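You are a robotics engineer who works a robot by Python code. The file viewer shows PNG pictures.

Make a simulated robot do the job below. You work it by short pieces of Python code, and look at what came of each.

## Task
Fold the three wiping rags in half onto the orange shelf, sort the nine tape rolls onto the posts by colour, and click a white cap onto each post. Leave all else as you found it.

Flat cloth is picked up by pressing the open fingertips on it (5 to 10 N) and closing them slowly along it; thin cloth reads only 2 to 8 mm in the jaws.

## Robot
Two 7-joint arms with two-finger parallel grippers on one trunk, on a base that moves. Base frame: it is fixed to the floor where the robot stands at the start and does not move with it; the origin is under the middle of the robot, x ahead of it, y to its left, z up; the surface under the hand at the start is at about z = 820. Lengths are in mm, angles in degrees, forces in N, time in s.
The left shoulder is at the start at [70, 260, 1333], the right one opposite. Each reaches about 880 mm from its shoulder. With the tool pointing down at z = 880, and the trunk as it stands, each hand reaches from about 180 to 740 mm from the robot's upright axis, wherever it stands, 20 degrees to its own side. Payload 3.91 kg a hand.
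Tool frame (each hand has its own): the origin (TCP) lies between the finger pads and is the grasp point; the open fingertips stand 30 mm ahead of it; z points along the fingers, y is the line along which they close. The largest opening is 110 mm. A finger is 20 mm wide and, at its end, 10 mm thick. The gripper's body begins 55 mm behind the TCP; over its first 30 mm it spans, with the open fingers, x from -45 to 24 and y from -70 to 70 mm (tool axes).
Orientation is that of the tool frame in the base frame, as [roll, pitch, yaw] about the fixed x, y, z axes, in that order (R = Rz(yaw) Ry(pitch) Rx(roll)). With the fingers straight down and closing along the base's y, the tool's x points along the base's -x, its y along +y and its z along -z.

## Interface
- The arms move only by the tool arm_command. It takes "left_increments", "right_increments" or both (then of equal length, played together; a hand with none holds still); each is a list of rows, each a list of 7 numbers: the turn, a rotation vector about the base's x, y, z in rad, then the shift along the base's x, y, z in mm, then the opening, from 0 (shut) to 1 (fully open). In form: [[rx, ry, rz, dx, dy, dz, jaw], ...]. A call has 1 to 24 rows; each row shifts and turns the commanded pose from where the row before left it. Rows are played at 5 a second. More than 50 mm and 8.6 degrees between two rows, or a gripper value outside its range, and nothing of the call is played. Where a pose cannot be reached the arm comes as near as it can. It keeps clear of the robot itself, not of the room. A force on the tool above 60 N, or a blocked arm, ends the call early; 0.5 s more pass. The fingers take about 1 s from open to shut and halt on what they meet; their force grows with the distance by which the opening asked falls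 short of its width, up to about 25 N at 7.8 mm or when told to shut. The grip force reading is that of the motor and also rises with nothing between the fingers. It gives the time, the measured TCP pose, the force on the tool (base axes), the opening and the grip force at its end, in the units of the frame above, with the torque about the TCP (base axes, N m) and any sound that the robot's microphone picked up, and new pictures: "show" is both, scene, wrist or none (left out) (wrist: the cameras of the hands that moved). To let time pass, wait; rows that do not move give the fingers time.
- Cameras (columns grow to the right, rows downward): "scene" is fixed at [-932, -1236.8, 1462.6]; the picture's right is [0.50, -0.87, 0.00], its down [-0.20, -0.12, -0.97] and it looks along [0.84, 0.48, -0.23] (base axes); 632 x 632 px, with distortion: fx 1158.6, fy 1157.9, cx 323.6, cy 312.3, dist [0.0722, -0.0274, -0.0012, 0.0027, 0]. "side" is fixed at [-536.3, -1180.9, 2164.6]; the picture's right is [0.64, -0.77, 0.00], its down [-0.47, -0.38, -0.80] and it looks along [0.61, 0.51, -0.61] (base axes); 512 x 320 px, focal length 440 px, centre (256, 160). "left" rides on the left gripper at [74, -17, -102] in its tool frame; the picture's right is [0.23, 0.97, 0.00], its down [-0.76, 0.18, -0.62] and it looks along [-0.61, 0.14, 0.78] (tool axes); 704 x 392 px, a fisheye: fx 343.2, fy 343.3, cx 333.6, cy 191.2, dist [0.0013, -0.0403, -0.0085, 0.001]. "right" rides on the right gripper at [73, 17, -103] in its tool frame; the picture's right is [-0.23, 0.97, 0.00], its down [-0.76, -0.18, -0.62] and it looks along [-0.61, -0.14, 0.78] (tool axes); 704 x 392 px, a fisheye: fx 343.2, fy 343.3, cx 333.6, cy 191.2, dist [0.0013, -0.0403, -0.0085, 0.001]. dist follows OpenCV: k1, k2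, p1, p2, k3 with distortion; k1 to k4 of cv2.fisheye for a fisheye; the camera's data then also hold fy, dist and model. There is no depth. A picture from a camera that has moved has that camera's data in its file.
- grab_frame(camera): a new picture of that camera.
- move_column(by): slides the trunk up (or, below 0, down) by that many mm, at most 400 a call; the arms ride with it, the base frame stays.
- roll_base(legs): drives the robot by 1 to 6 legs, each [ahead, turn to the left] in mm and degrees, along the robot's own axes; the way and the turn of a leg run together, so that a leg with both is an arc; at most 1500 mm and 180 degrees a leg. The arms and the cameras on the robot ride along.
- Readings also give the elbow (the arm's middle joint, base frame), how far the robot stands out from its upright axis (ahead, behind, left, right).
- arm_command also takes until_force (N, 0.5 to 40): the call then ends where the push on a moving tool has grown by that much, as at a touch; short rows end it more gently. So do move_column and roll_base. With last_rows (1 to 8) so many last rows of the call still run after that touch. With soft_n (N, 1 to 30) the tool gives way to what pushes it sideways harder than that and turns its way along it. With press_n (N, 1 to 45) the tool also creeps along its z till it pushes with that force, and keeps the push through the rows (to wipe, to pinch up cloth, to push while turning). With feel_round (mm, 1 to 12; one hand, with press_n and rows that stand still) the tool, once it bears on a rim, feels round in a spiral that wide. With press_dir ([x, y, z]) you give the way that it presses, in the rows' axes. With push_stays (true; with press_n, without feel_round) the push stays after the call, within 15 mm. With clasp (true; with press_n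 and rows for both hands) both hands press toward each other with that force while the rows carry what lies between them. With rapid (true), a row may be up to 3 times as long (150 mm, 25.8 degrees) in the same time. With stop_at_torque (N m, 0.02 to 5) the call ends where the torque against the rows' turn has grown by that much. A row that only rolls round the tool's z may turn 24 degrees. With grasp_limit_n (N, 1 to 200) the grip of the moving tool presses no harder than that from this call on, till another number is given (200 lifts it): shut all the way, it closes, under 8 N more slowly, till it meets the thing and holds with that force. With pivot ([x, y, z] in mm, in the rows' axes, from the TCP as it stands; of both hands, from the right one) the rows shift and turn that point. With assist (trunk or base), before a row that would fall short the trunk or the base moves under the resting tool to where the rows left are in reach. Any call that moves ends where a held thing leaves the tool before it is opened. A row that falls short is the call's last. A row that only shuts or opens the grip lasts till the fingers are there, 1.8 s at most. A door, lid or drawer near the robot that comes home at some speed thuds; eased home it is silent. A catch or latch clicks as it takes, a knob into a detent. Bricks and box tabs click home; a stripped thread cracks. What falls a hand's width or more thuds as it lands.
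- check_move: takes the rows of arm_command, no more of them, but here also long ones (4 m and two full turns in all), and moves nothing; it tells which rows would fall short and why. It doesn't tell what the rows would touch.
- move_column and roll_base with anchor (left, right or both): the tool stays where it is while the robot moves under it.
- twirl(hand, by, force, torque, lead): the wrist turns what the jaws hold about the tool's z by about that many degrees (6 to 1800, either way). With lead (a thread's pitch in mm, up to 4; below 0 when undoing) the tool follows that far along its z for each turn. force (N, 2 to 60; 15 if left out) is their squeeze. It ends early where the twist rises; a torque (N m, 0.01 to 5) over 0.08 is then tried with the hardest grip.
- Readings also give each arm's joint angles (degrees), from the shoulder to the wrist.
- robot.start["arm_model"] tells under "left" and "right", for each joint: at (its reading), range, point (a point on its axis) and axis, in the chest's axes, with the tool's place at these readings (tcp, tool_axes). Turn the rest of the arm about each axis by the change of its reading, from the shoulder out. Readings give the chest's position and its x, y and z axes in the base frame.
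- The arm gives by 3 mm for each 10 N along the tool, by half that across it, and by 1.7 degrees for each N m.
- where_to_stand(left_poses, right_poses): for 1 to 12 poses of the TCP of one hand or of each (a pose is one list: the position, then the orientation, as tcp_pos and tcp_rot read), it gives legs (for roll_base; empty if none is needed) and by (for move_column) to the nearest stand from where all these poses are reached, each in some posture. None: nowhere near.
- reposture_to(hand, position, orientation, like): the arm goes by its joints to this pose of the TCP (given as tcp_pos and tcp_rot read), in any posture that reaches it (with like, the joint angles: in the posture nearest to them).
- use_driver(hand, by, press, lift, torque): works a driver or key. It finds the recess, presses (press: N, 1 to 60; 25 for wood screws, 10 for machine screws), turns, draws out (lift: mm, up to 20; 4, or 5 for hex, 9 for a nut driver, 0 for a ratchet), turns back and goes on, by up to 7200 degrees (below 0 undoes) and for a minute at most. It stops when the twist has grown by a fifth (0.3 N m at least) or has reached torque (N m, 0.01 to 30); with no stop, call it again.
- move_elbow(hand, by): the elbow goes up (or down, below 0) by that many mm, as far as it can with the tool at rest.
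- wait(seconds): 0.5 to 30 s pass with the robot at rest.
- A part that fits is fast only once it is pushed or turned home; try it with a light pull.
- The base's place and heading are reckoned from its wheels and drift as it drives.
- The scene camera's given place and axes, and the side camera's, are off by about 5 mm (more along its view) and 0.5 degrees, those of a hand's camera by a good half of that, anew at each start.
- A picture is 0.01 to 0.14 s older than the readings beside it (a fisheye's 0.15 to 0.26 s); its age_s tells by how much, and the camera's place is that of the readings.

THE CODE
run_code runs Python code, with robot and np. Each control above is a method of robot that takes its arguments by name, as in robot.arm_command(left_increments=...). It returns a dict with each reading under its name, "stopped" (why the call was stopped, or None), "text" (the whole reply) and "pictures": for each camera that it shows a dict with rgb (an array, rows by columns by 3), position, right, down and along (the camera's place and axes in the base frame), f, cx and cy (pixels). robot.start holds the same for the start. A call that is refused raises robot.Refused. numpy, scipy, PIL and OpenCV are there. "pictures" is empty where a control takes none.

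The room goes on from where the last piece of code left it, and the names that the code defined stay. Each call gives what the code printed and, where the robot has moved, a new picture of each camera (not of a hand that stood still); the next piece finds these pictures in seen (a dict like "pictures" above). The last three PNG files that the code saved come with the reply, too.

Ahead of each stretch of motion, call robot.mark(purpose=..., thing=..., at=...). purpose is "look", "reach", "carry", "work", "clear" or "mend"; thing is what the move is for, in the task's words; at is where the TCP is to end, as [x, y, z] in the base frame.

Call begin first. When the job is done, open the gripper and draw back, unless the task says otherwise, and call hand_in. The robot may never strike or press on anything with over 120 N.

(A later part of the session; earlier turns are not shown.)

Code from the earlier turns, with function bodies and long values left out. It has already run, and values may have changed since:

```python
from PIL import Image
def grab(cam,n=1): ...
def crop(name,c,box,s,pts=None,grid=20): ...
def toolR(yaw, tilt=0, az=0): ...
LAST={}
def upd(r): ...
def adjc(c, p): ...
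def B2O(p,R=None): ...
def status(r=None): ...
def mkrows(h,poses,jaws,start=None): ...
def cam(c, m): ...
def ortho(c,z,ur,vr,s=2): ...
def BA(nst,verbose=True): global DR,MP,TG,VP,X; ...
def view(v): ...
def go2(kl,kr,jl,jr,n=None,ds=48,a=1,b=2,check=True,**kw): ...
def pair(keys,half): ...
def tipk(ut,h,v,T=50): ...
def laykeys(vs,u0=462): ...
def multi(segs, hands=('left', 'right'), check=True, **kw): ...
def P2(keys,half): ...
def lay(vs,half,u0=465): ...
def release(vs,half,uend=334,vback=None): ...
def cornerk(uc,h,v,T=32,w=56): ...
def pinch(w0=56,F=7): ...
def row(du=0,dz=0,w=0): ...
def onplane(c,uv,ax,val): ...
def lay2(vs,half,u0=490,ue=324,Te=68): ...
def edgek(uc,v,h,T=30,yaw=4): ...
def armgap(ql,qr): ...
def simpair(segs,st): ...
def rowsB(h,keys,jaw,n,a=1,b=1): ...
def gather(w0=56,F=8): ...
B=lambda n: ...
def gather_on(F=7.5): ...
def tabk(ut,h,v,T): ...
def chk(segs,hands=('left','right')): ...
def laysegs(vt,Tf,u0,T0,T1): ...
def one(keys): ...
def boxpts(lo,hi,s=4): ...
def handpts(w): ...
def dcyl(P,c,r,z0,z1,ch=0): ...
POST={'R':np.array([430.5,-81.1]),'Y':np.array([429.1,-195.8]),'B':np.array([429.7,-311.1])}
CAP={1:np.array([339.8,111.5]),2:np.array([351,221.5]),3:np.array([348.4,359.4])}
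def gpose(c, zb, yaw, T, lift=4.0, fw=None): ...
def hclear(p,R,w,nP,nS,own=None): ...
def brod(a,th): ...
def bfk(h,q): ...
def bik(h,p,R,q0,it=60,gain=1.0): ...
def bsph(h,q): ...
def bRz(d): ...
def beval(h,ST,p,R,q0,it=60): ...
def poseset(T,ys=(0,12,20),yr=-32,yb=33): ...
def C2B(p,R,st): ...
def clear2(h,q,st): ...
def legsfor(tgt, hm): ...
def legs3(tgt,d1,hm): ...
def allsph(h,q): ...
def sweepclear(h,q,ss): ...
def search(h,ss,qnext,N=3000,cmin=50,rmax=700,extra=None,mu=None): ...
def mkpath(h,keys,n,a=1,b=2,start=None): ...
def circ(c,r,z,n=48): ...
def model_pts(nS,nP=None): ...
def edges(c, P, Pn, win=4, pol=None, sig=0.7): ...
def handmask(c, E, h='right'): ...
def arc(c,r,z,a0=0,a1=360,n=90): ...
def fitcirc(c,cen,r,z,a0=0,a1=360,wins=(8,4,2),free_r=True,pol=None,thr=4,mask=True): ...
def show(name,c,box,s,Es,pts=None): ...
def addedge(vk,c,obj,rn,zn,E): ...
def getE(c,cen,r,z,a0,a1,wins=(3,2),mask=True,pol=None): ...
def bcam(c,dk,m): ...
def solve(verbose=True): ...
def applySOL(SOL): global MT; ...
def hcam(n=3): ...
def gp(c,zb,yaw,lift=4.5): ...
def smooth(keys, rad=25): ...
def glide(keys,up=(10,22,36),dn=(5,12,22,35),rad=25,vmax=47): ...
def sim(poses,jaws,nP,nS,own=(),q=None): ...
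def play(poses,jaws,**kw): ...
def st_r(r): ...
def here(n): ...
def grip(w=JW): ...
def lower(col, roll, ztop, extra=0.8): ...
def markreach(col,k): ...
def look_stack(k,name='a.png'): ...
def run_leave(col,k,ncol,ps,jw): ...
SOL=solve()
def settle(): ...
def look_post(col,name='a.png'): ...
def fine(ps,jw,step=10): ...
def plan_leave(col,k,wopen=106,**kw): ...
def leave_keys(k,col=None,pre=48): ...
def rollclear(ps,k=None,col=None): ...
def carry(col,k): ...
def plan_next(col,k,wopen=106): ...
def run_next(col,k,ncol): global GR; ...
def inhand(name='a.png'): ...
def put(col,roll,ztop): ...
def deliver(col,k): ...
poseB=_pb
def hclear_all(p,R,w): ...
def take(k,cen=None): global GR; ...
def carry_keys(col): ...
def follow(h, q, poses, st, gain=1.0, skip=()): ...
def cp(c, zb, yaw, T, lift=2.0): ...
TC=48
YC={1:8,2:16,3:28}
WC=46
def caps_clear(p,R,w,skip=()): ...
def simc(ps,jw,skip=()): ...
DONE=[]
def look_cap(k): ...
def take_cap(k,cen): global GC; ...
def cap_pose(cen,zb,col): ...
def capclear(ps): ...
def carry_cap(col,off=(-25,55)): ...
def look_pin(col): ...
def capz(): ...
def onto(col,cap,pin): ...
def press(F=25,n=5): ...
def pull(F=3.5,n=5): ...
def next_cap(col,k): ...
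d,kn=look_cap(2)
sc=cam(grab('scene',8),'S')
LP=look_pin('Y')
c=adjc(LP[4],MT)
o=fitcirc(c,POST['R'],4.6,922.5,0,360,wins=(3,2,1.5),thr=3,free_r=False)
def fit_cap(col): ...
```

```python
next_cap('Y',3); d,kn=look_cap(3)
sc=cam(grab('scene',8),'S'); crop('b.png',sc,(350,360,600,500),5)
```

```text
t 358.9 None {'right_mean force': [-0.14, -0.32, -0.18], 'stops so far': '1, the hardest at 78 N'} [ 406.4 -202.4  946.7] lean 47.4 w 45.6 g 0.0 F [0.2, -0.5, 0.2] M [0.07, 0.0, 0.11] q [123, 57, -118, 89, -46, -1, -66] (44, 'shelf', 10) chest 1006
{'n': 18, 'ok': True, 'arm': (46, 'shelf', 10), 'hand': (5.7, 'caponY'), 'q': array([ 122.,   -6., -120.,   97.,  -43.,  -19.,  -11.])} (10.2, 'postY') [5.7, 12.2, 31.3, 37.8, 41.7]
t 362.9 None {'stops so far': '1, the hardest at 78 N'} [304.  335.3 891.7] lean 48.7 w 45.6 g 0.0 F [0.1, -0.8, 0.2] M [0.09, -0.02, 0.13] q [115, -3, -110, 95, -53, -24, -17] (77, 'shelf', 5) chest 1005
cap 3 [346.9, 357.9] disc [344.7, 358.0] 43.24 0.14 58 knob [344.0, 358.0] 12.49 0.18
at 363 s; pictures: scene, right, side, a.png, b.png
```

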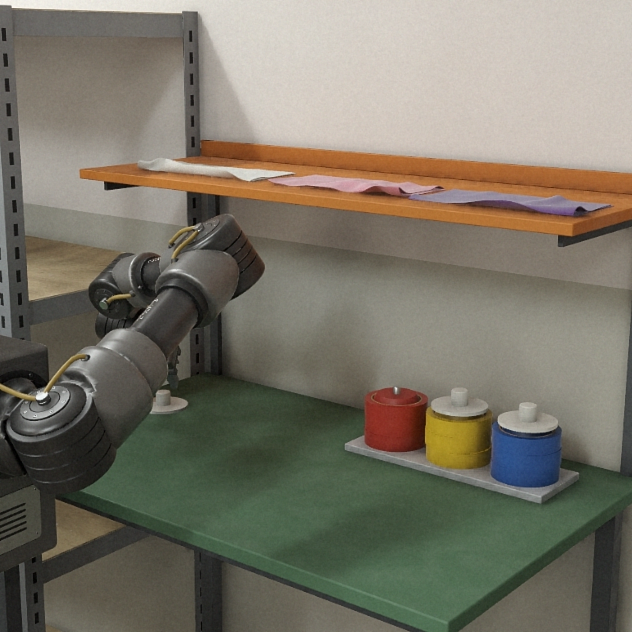

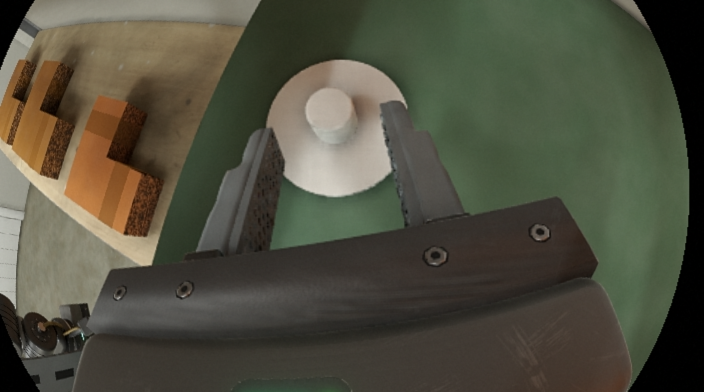

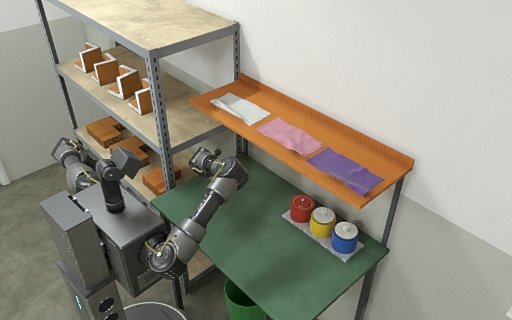

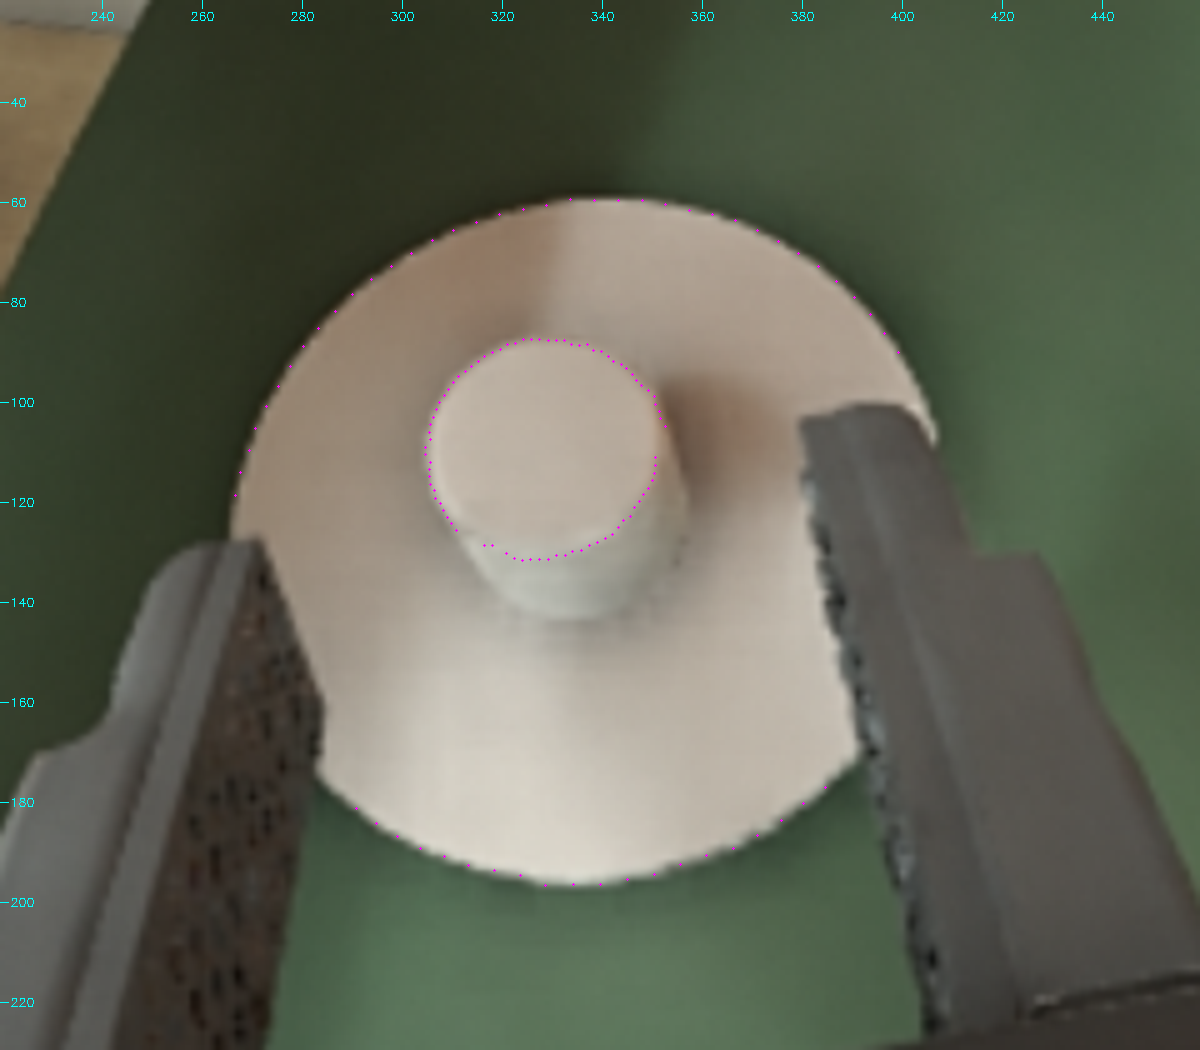

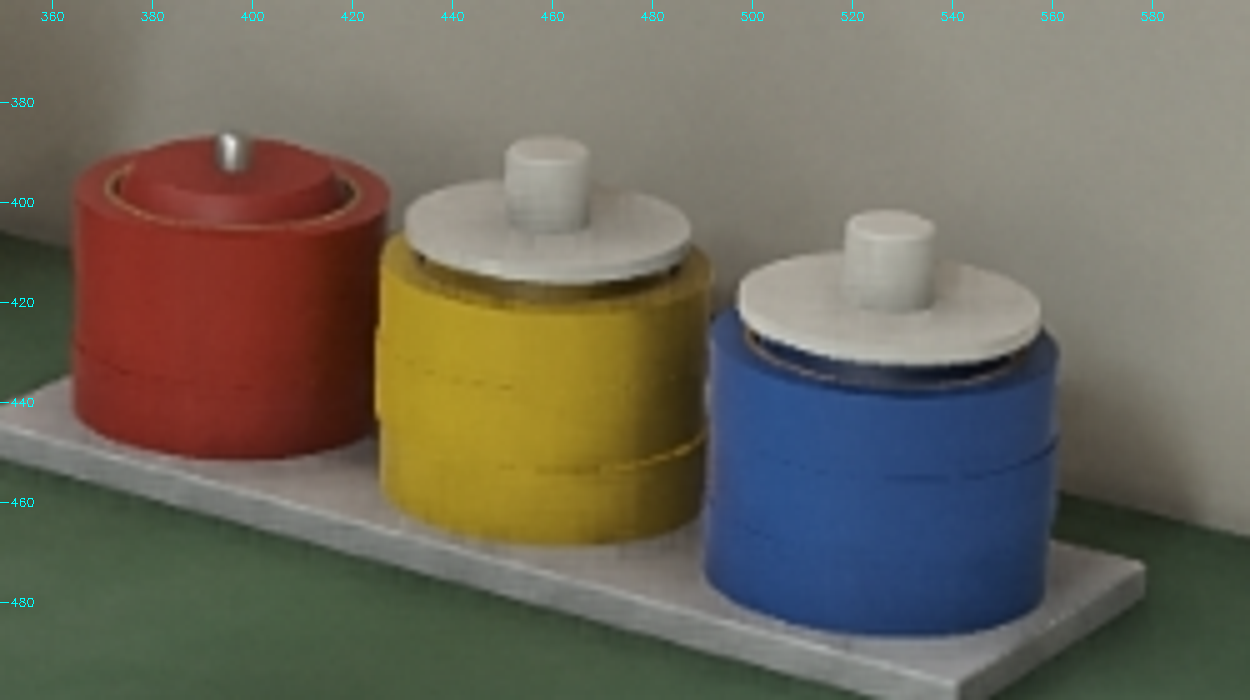

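```python
take_cap(3,d[0]); carry_cap('R'); LP=look_pin('R')
```

```text
t 364.9 None {'stops so far': '1, the hardest at 78 N'} [332.1 350.3 853.5] lean 47.9 w 39.8 g 0.0 F [0.2, -0.4, 0.5] M [0.05, 0.02, 0.09] q [110, -5, -112, 86, -48, -23, -24] (87, 'shelf', 5) chest 1005
t 365.9 None {'right_mean force': [0.08, -0.1, 0.8], 'stops so far': '1, the hardest at 78 N'} [332.  350.7 853.8] lean 47.9 w 24.9 g 25.5 F [0.1, 0.1, 0.9] M [0.04, -0.04, 0.09] q [110, -5, -112, 86, -48, -23, -24] (87, 'shelf', 5) chest 1005
{'n': 14, 'ok': True, 'arm': (34, 'shelf', 10), 'hand': (24.4, 'postR'), 'q': array([ 127.,   43., -121.,  103.,  -45.,   -8.,  -46.])} (13.4, 'pinR')
t 369.0 None {'stops so far': '1, the hardest at 78 N'} [383.7 -34.9 964.5] lean 48.1 w 24.9 g 24.8 F [-0.1, -0.7, -0.4] M [0.07, -0.03, 0.13] q [124, 45, -115, 103, -49, -10, -47] (33, 'shelf', 10) chest 1006
cap expected [397.6, -29.6, 934.7] seen [398.4, -30.3] 42.94 0.07 44 | post model [422.6, -84.3] pin [422.2, -83.4] 0.12 top [422.9, -83.9] 0.17 60
at 370 s; pictures: scene, right, side, a.png
```

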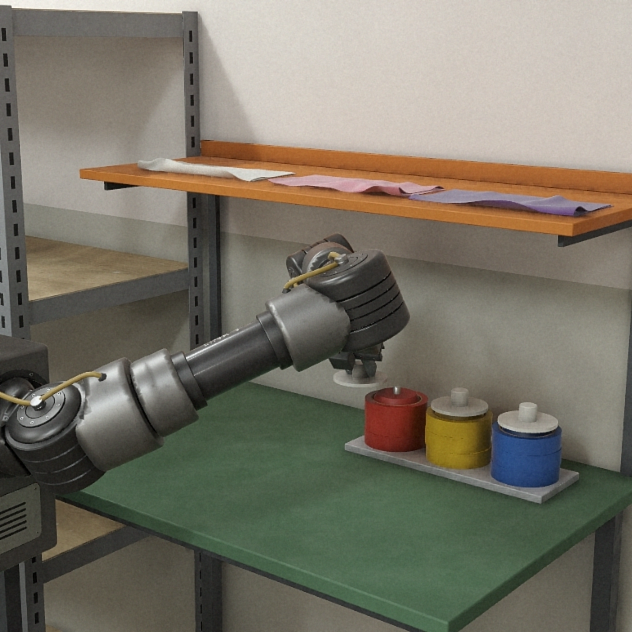

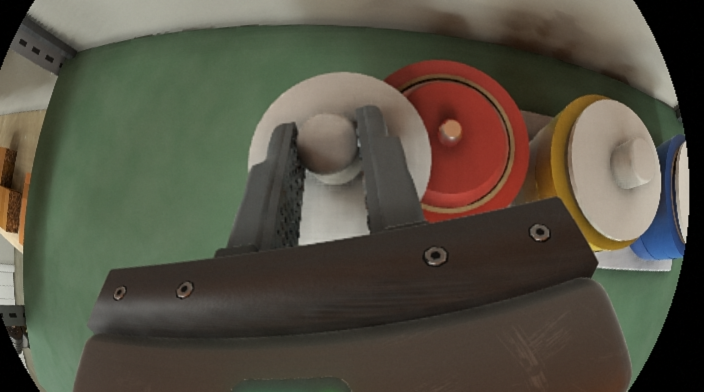

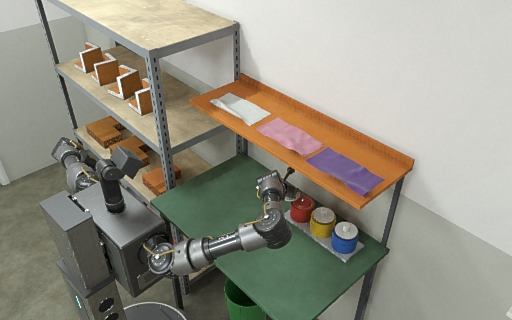

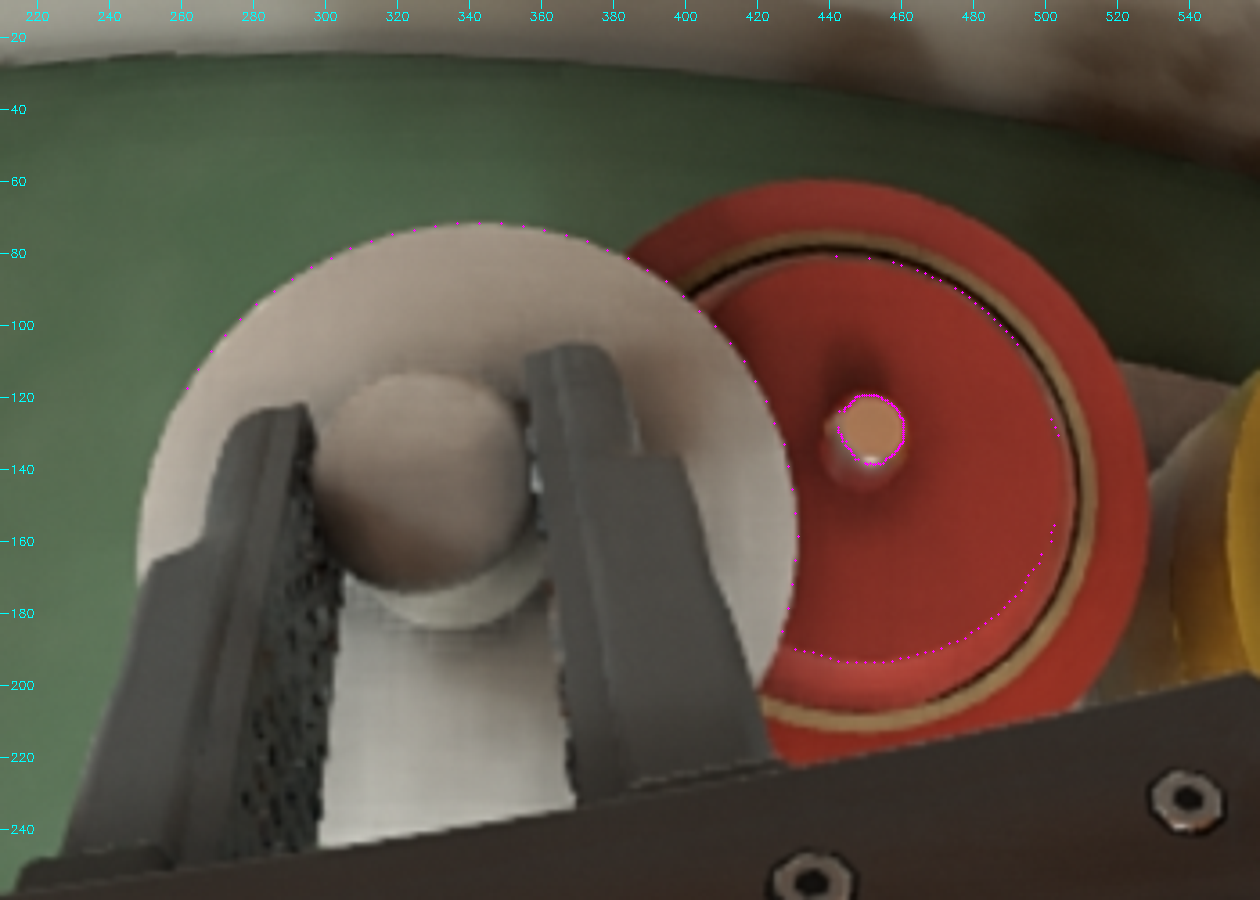

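```python
fit_cap('R')
```

```text
t 370.9 None {'stops so far': '1, the hardest at 78 N'} [407.9 -88.4 959. ] lean 48.1 w 24.9 g 25.7 F [0.0, -0.7, -0.2] M [0.08, -0.02, 0.14] q [123, 48, -117, 96, -45, -5, -56] (30, 'shelf', 10) chest 1005
cap underside [421.77, -83.5, 925.25] wanted [421.8, -82.95]
t 373.2 stopped in row 8 (right hand): the force on the tool changed by as much as was asked; the commanded pose now lies on the row's line, as far along as the tool got {'stops so far': '1, the hardest at 78 N', 'stopped in row 8 (right hand)': "the force on the tool changed by as much as was asked; the commanded pose now lies on the row's line, as far along as the tool got"} [407.7 -87.8 947.6] lean 48.2 w 24.9 g 25.1 F [0.3, -1.0, 1.2] M [0.11, -0.01, 0.14] q [122, 49, -117, 96, -44, -6, -57] (40, 'shelf', 10) chest 1005
cap underside [421.65, -82.92, 913.87]
t 374.4 None {'right_mean force': [0.01, -4.11, 14.73], 'heard': 'snap', 'stops so far': '1, the hardest at 78 N'} [407.6 -88.2 945.9] lean 49.4 w 24.9 g 25.3 F [-0.4, -7.2, 22.8] M [0.01, -0.12, 0.13] q [121, 49, -117, 96, -43, -7, -57] (47, 'shelf', 10) chest 1006
cap underside [422.22, -83.24, 912.49]
['heard: snap', 'stops so far: 1, the hardest at 78 N']
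t 375.6 None {'right_mean force': [-4.25, -2.44, 2.41], 'stops so far': '1, the hardest at 78 N'} [408.3 -88.2 946.3] lean 47.5 w 24.9 g 25.4 F [-4.7, 0.7, -9.1] M [0.01, -0.02, 0.01] q [122, 48, -117, 96, -45, -6, -56] (38, 'shelf', 10) chest 1005
cap underside [421.96, -83.38, 912.4]
rise -0.09
at 376 s; pictures: scene, right, side
```

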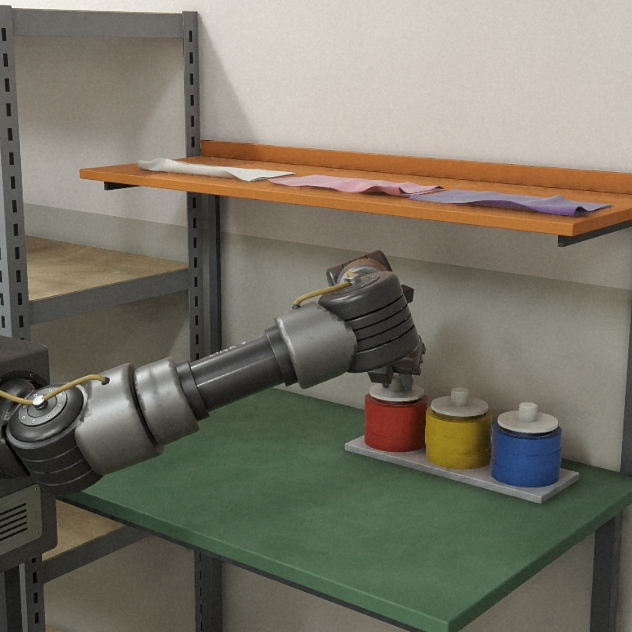

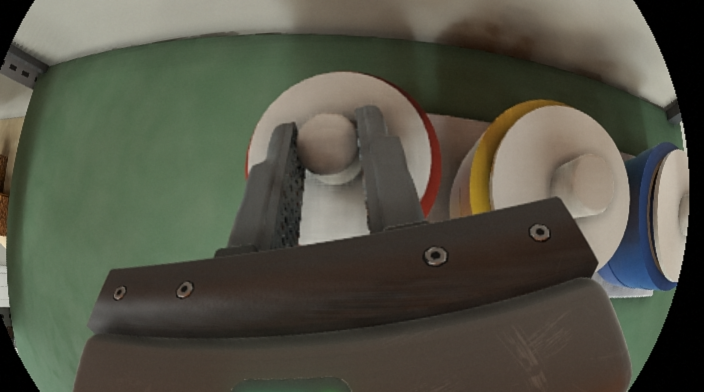

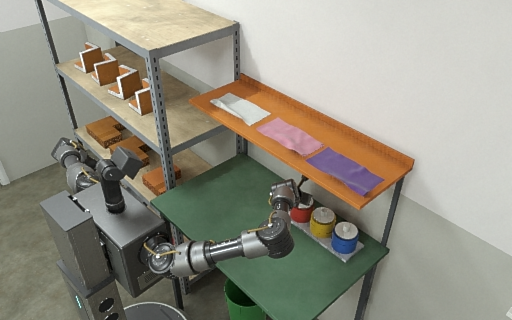

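```python
p,R=poseB('right'); f=R[:,2]*[1,1,0]; f/=np.linalg.norm(f); end=(np.array([190,-90,965.]),toolR(10,22,10))
robot.mark(purpose='clear',thing='white cap',at=[float(x) for x in B2O(end[0])])
r=robot.arm_command(right_increments=[[0,0,0,0,0,0,WC/110]]); upd(r); st_r(r); assert LAST['right_width']>40
DONE.append('R'); p,R=poseB('right')
ps=glide([(p,R),(p-f*70+[0,0,22],R),end],up=(10,22,36),dn=(10,22,36),rad=[28]); jw=list(np.interp(np.arange(len(ps)),[0,2,len(ps)-1],[WC,WC,110]))
o=simc(ps,jw,skip=('R',)); print(o); assert o['ok'] and o['arm'][0]>10 and o['hand'][0]>8
rr_=mkrows('right',ps,jw); rl_=[[0,0,0,0,0,0,w/110] for w in np.linspace(30,110,len(ps))]
t=robot.check_move(right_increments=rr_,left_increments=rl_)['text']; assert t=='every row is in reach',t
r=robot.arm_command(right_increments=rr_,left_increments=rl_); status(r)
sc=cam(grab('scene',10),'S'); sd=cam(grab('side',10),'D')
crop('a.png',sc,(330,360,600,510),5)
crop('b.png',sc,(110,135,632,245),3)
Image.fromarray(ortho(sd,1241,(230,560),(-460,460),1.5)).save('c.png')
for k,P0 in SOL[3].items():
    if k in 'RYB':
        o=fitcirc(sc,P0,43,916.5,-60,130,wins=(2.5,1.5),mask=False,free_r=False); print(k,P0.round(1).tolist(),o[0].round(1).tolist(),round(o[2],2))
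```

```text
t 376.8 None {'right_mean force': [-0.2, -0.64, -0.69], 'stops so far': '1, the hardest at 78 N'} [408.4 -88.1 947.3] lean 47.6 w 45.9 g 0.0 F [-0.1, -0.4, 0.2] M [0.06, -0.02, 0.09] q [121, 48, -117, 96, -45, -6, -57] (38, 'shelf', 10) chest 1005
{'n': 8, 'ok': True, 'arm': (39, 'shelf', 10), 'hand': (10.7, 'postR'), 'q': array([ 146.,   50., -122.,  127.,  -71.,   15.,  -24.])}
t 379.5 stopped: None {"left joints allow a turn about the tool's z of": [50.0, -290.0], "right joints allow a turn about the tool's z of": [190.0, -140.0], 'stops so far': '1, the hardest at 78 N'}
left [-47.7 727.8 555.1] z [-0.007, -0.002, -1.0] x [0.534, -0.845, -0.002] w 110.0 g 0.2 F [0.0, -0.2, 0.1] q [  79.   82. -124.  118.  -49.  -21. -122.] el [-178.  853.  972.] (172, 'rackmid', 10)
right [191.8 -89.8 969.2] z [0.376, 0.07, -0.924] x [0.91, 0.16, 0.383] w 110.0 g 0.1 F [0.0, -0.5, 0.4] q [ 144.   51. -117.  126.  -74.   15.  -24.] el [ -36. -310. 1205.] (105, 'shelf', 13)
R [430.2, -81.4] [430.8, -80.7] 0.46
Y [430.7, -195.7] [431.7, -194.9] 0.32
B [430.2, -310.5] [432.0, -310.0] 0.3
at 379 s; pictures: scene, right, left, side, a.png, b.png, c.png
```

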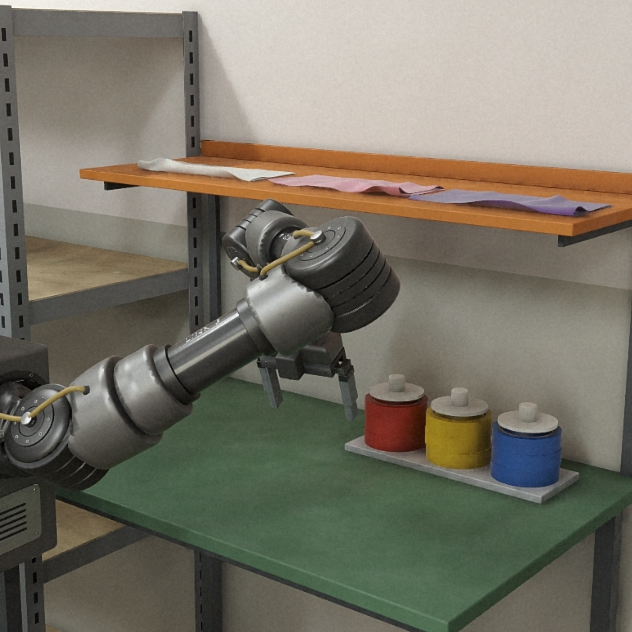

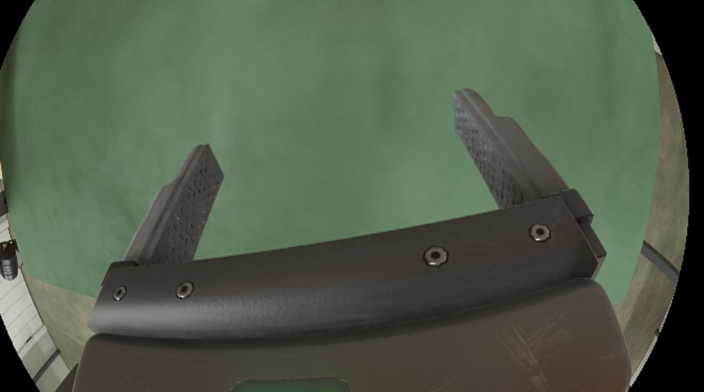

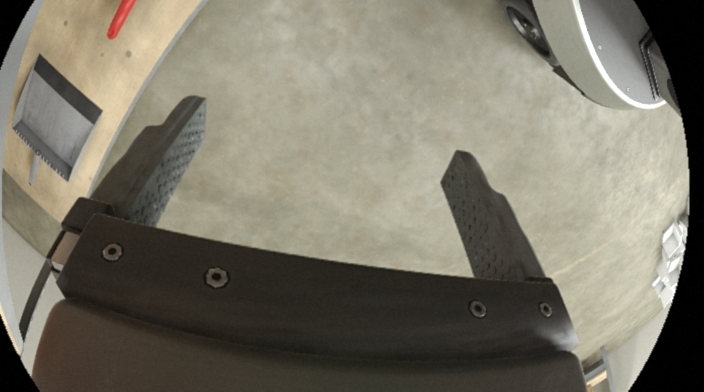

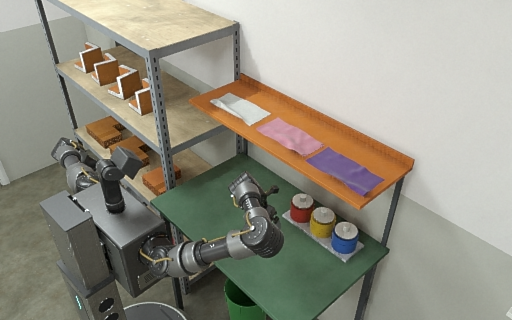

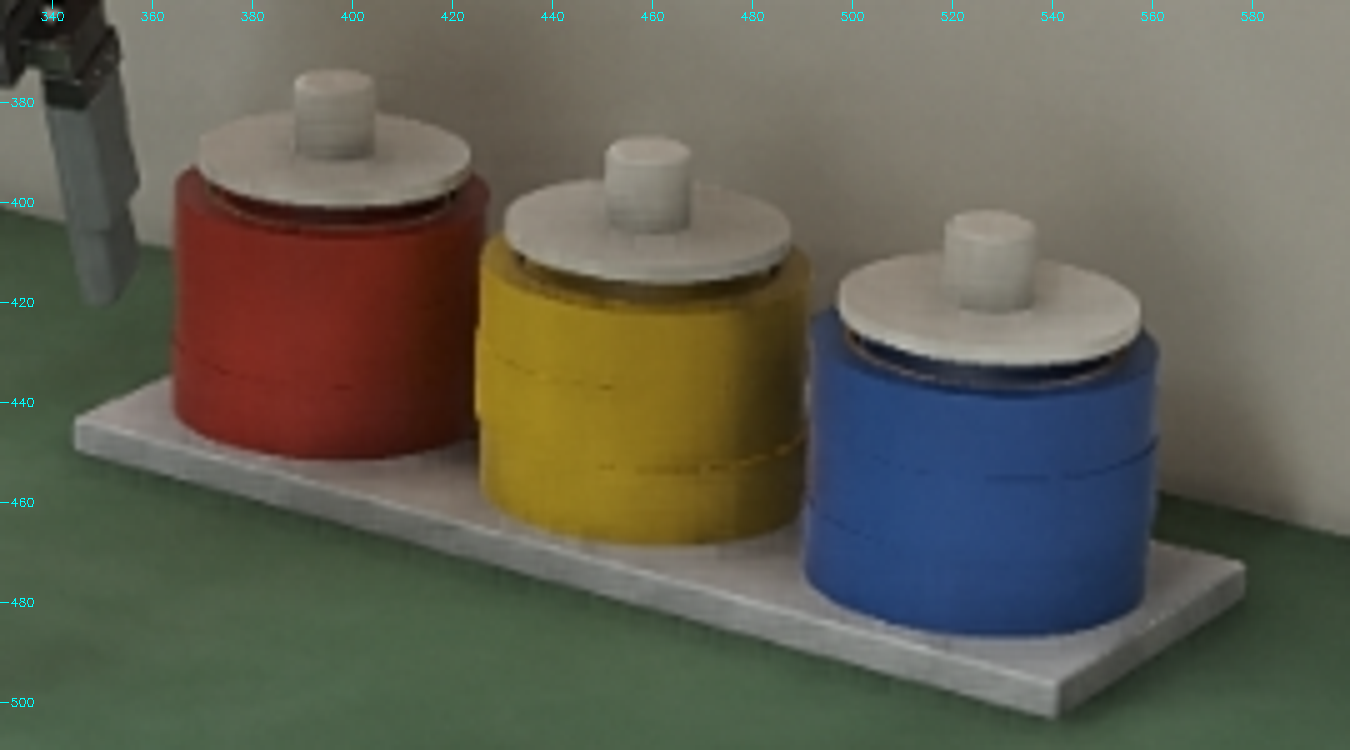

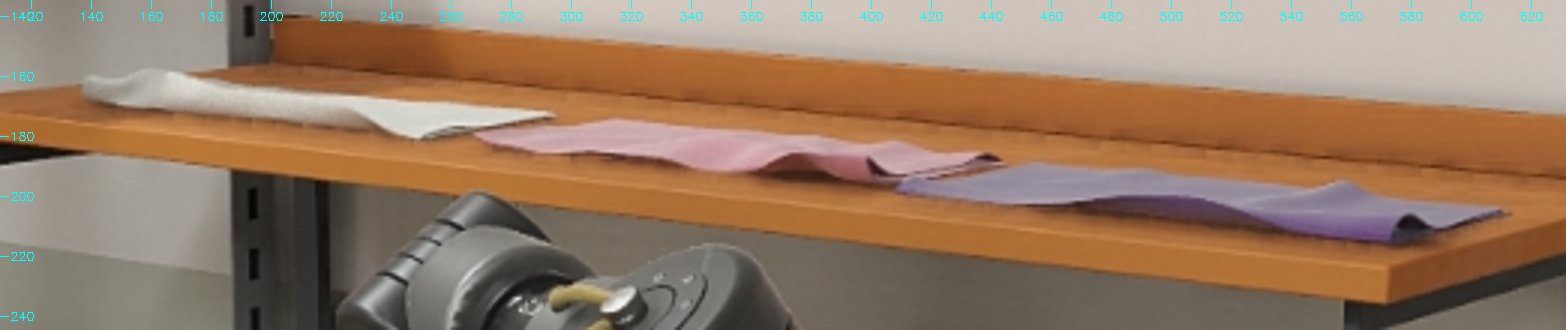

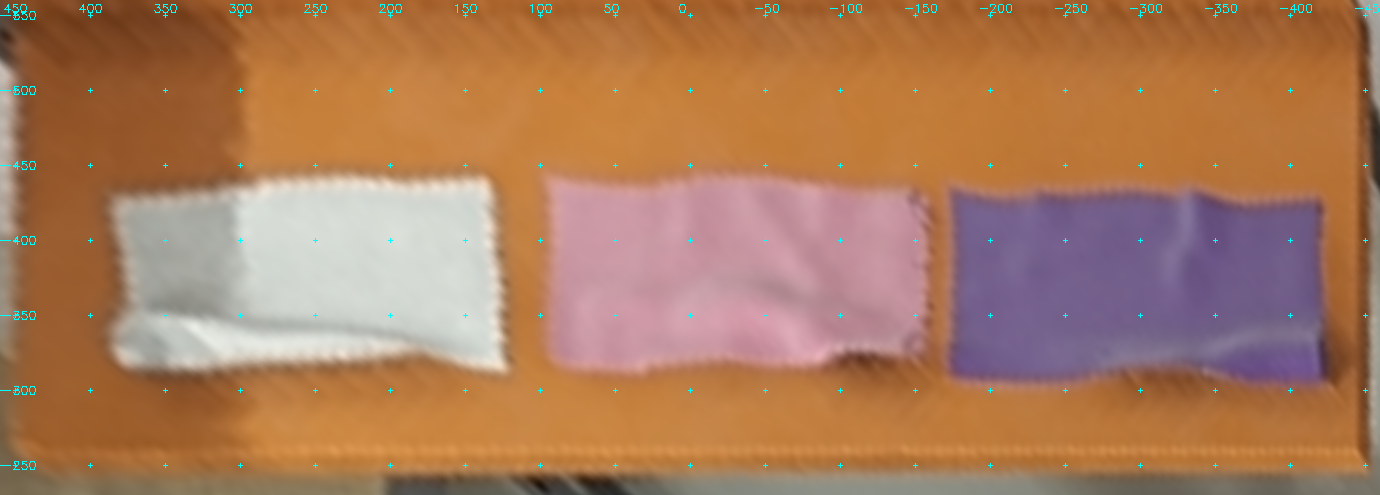

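Request:
hand_in()

```text
Handed in.
```

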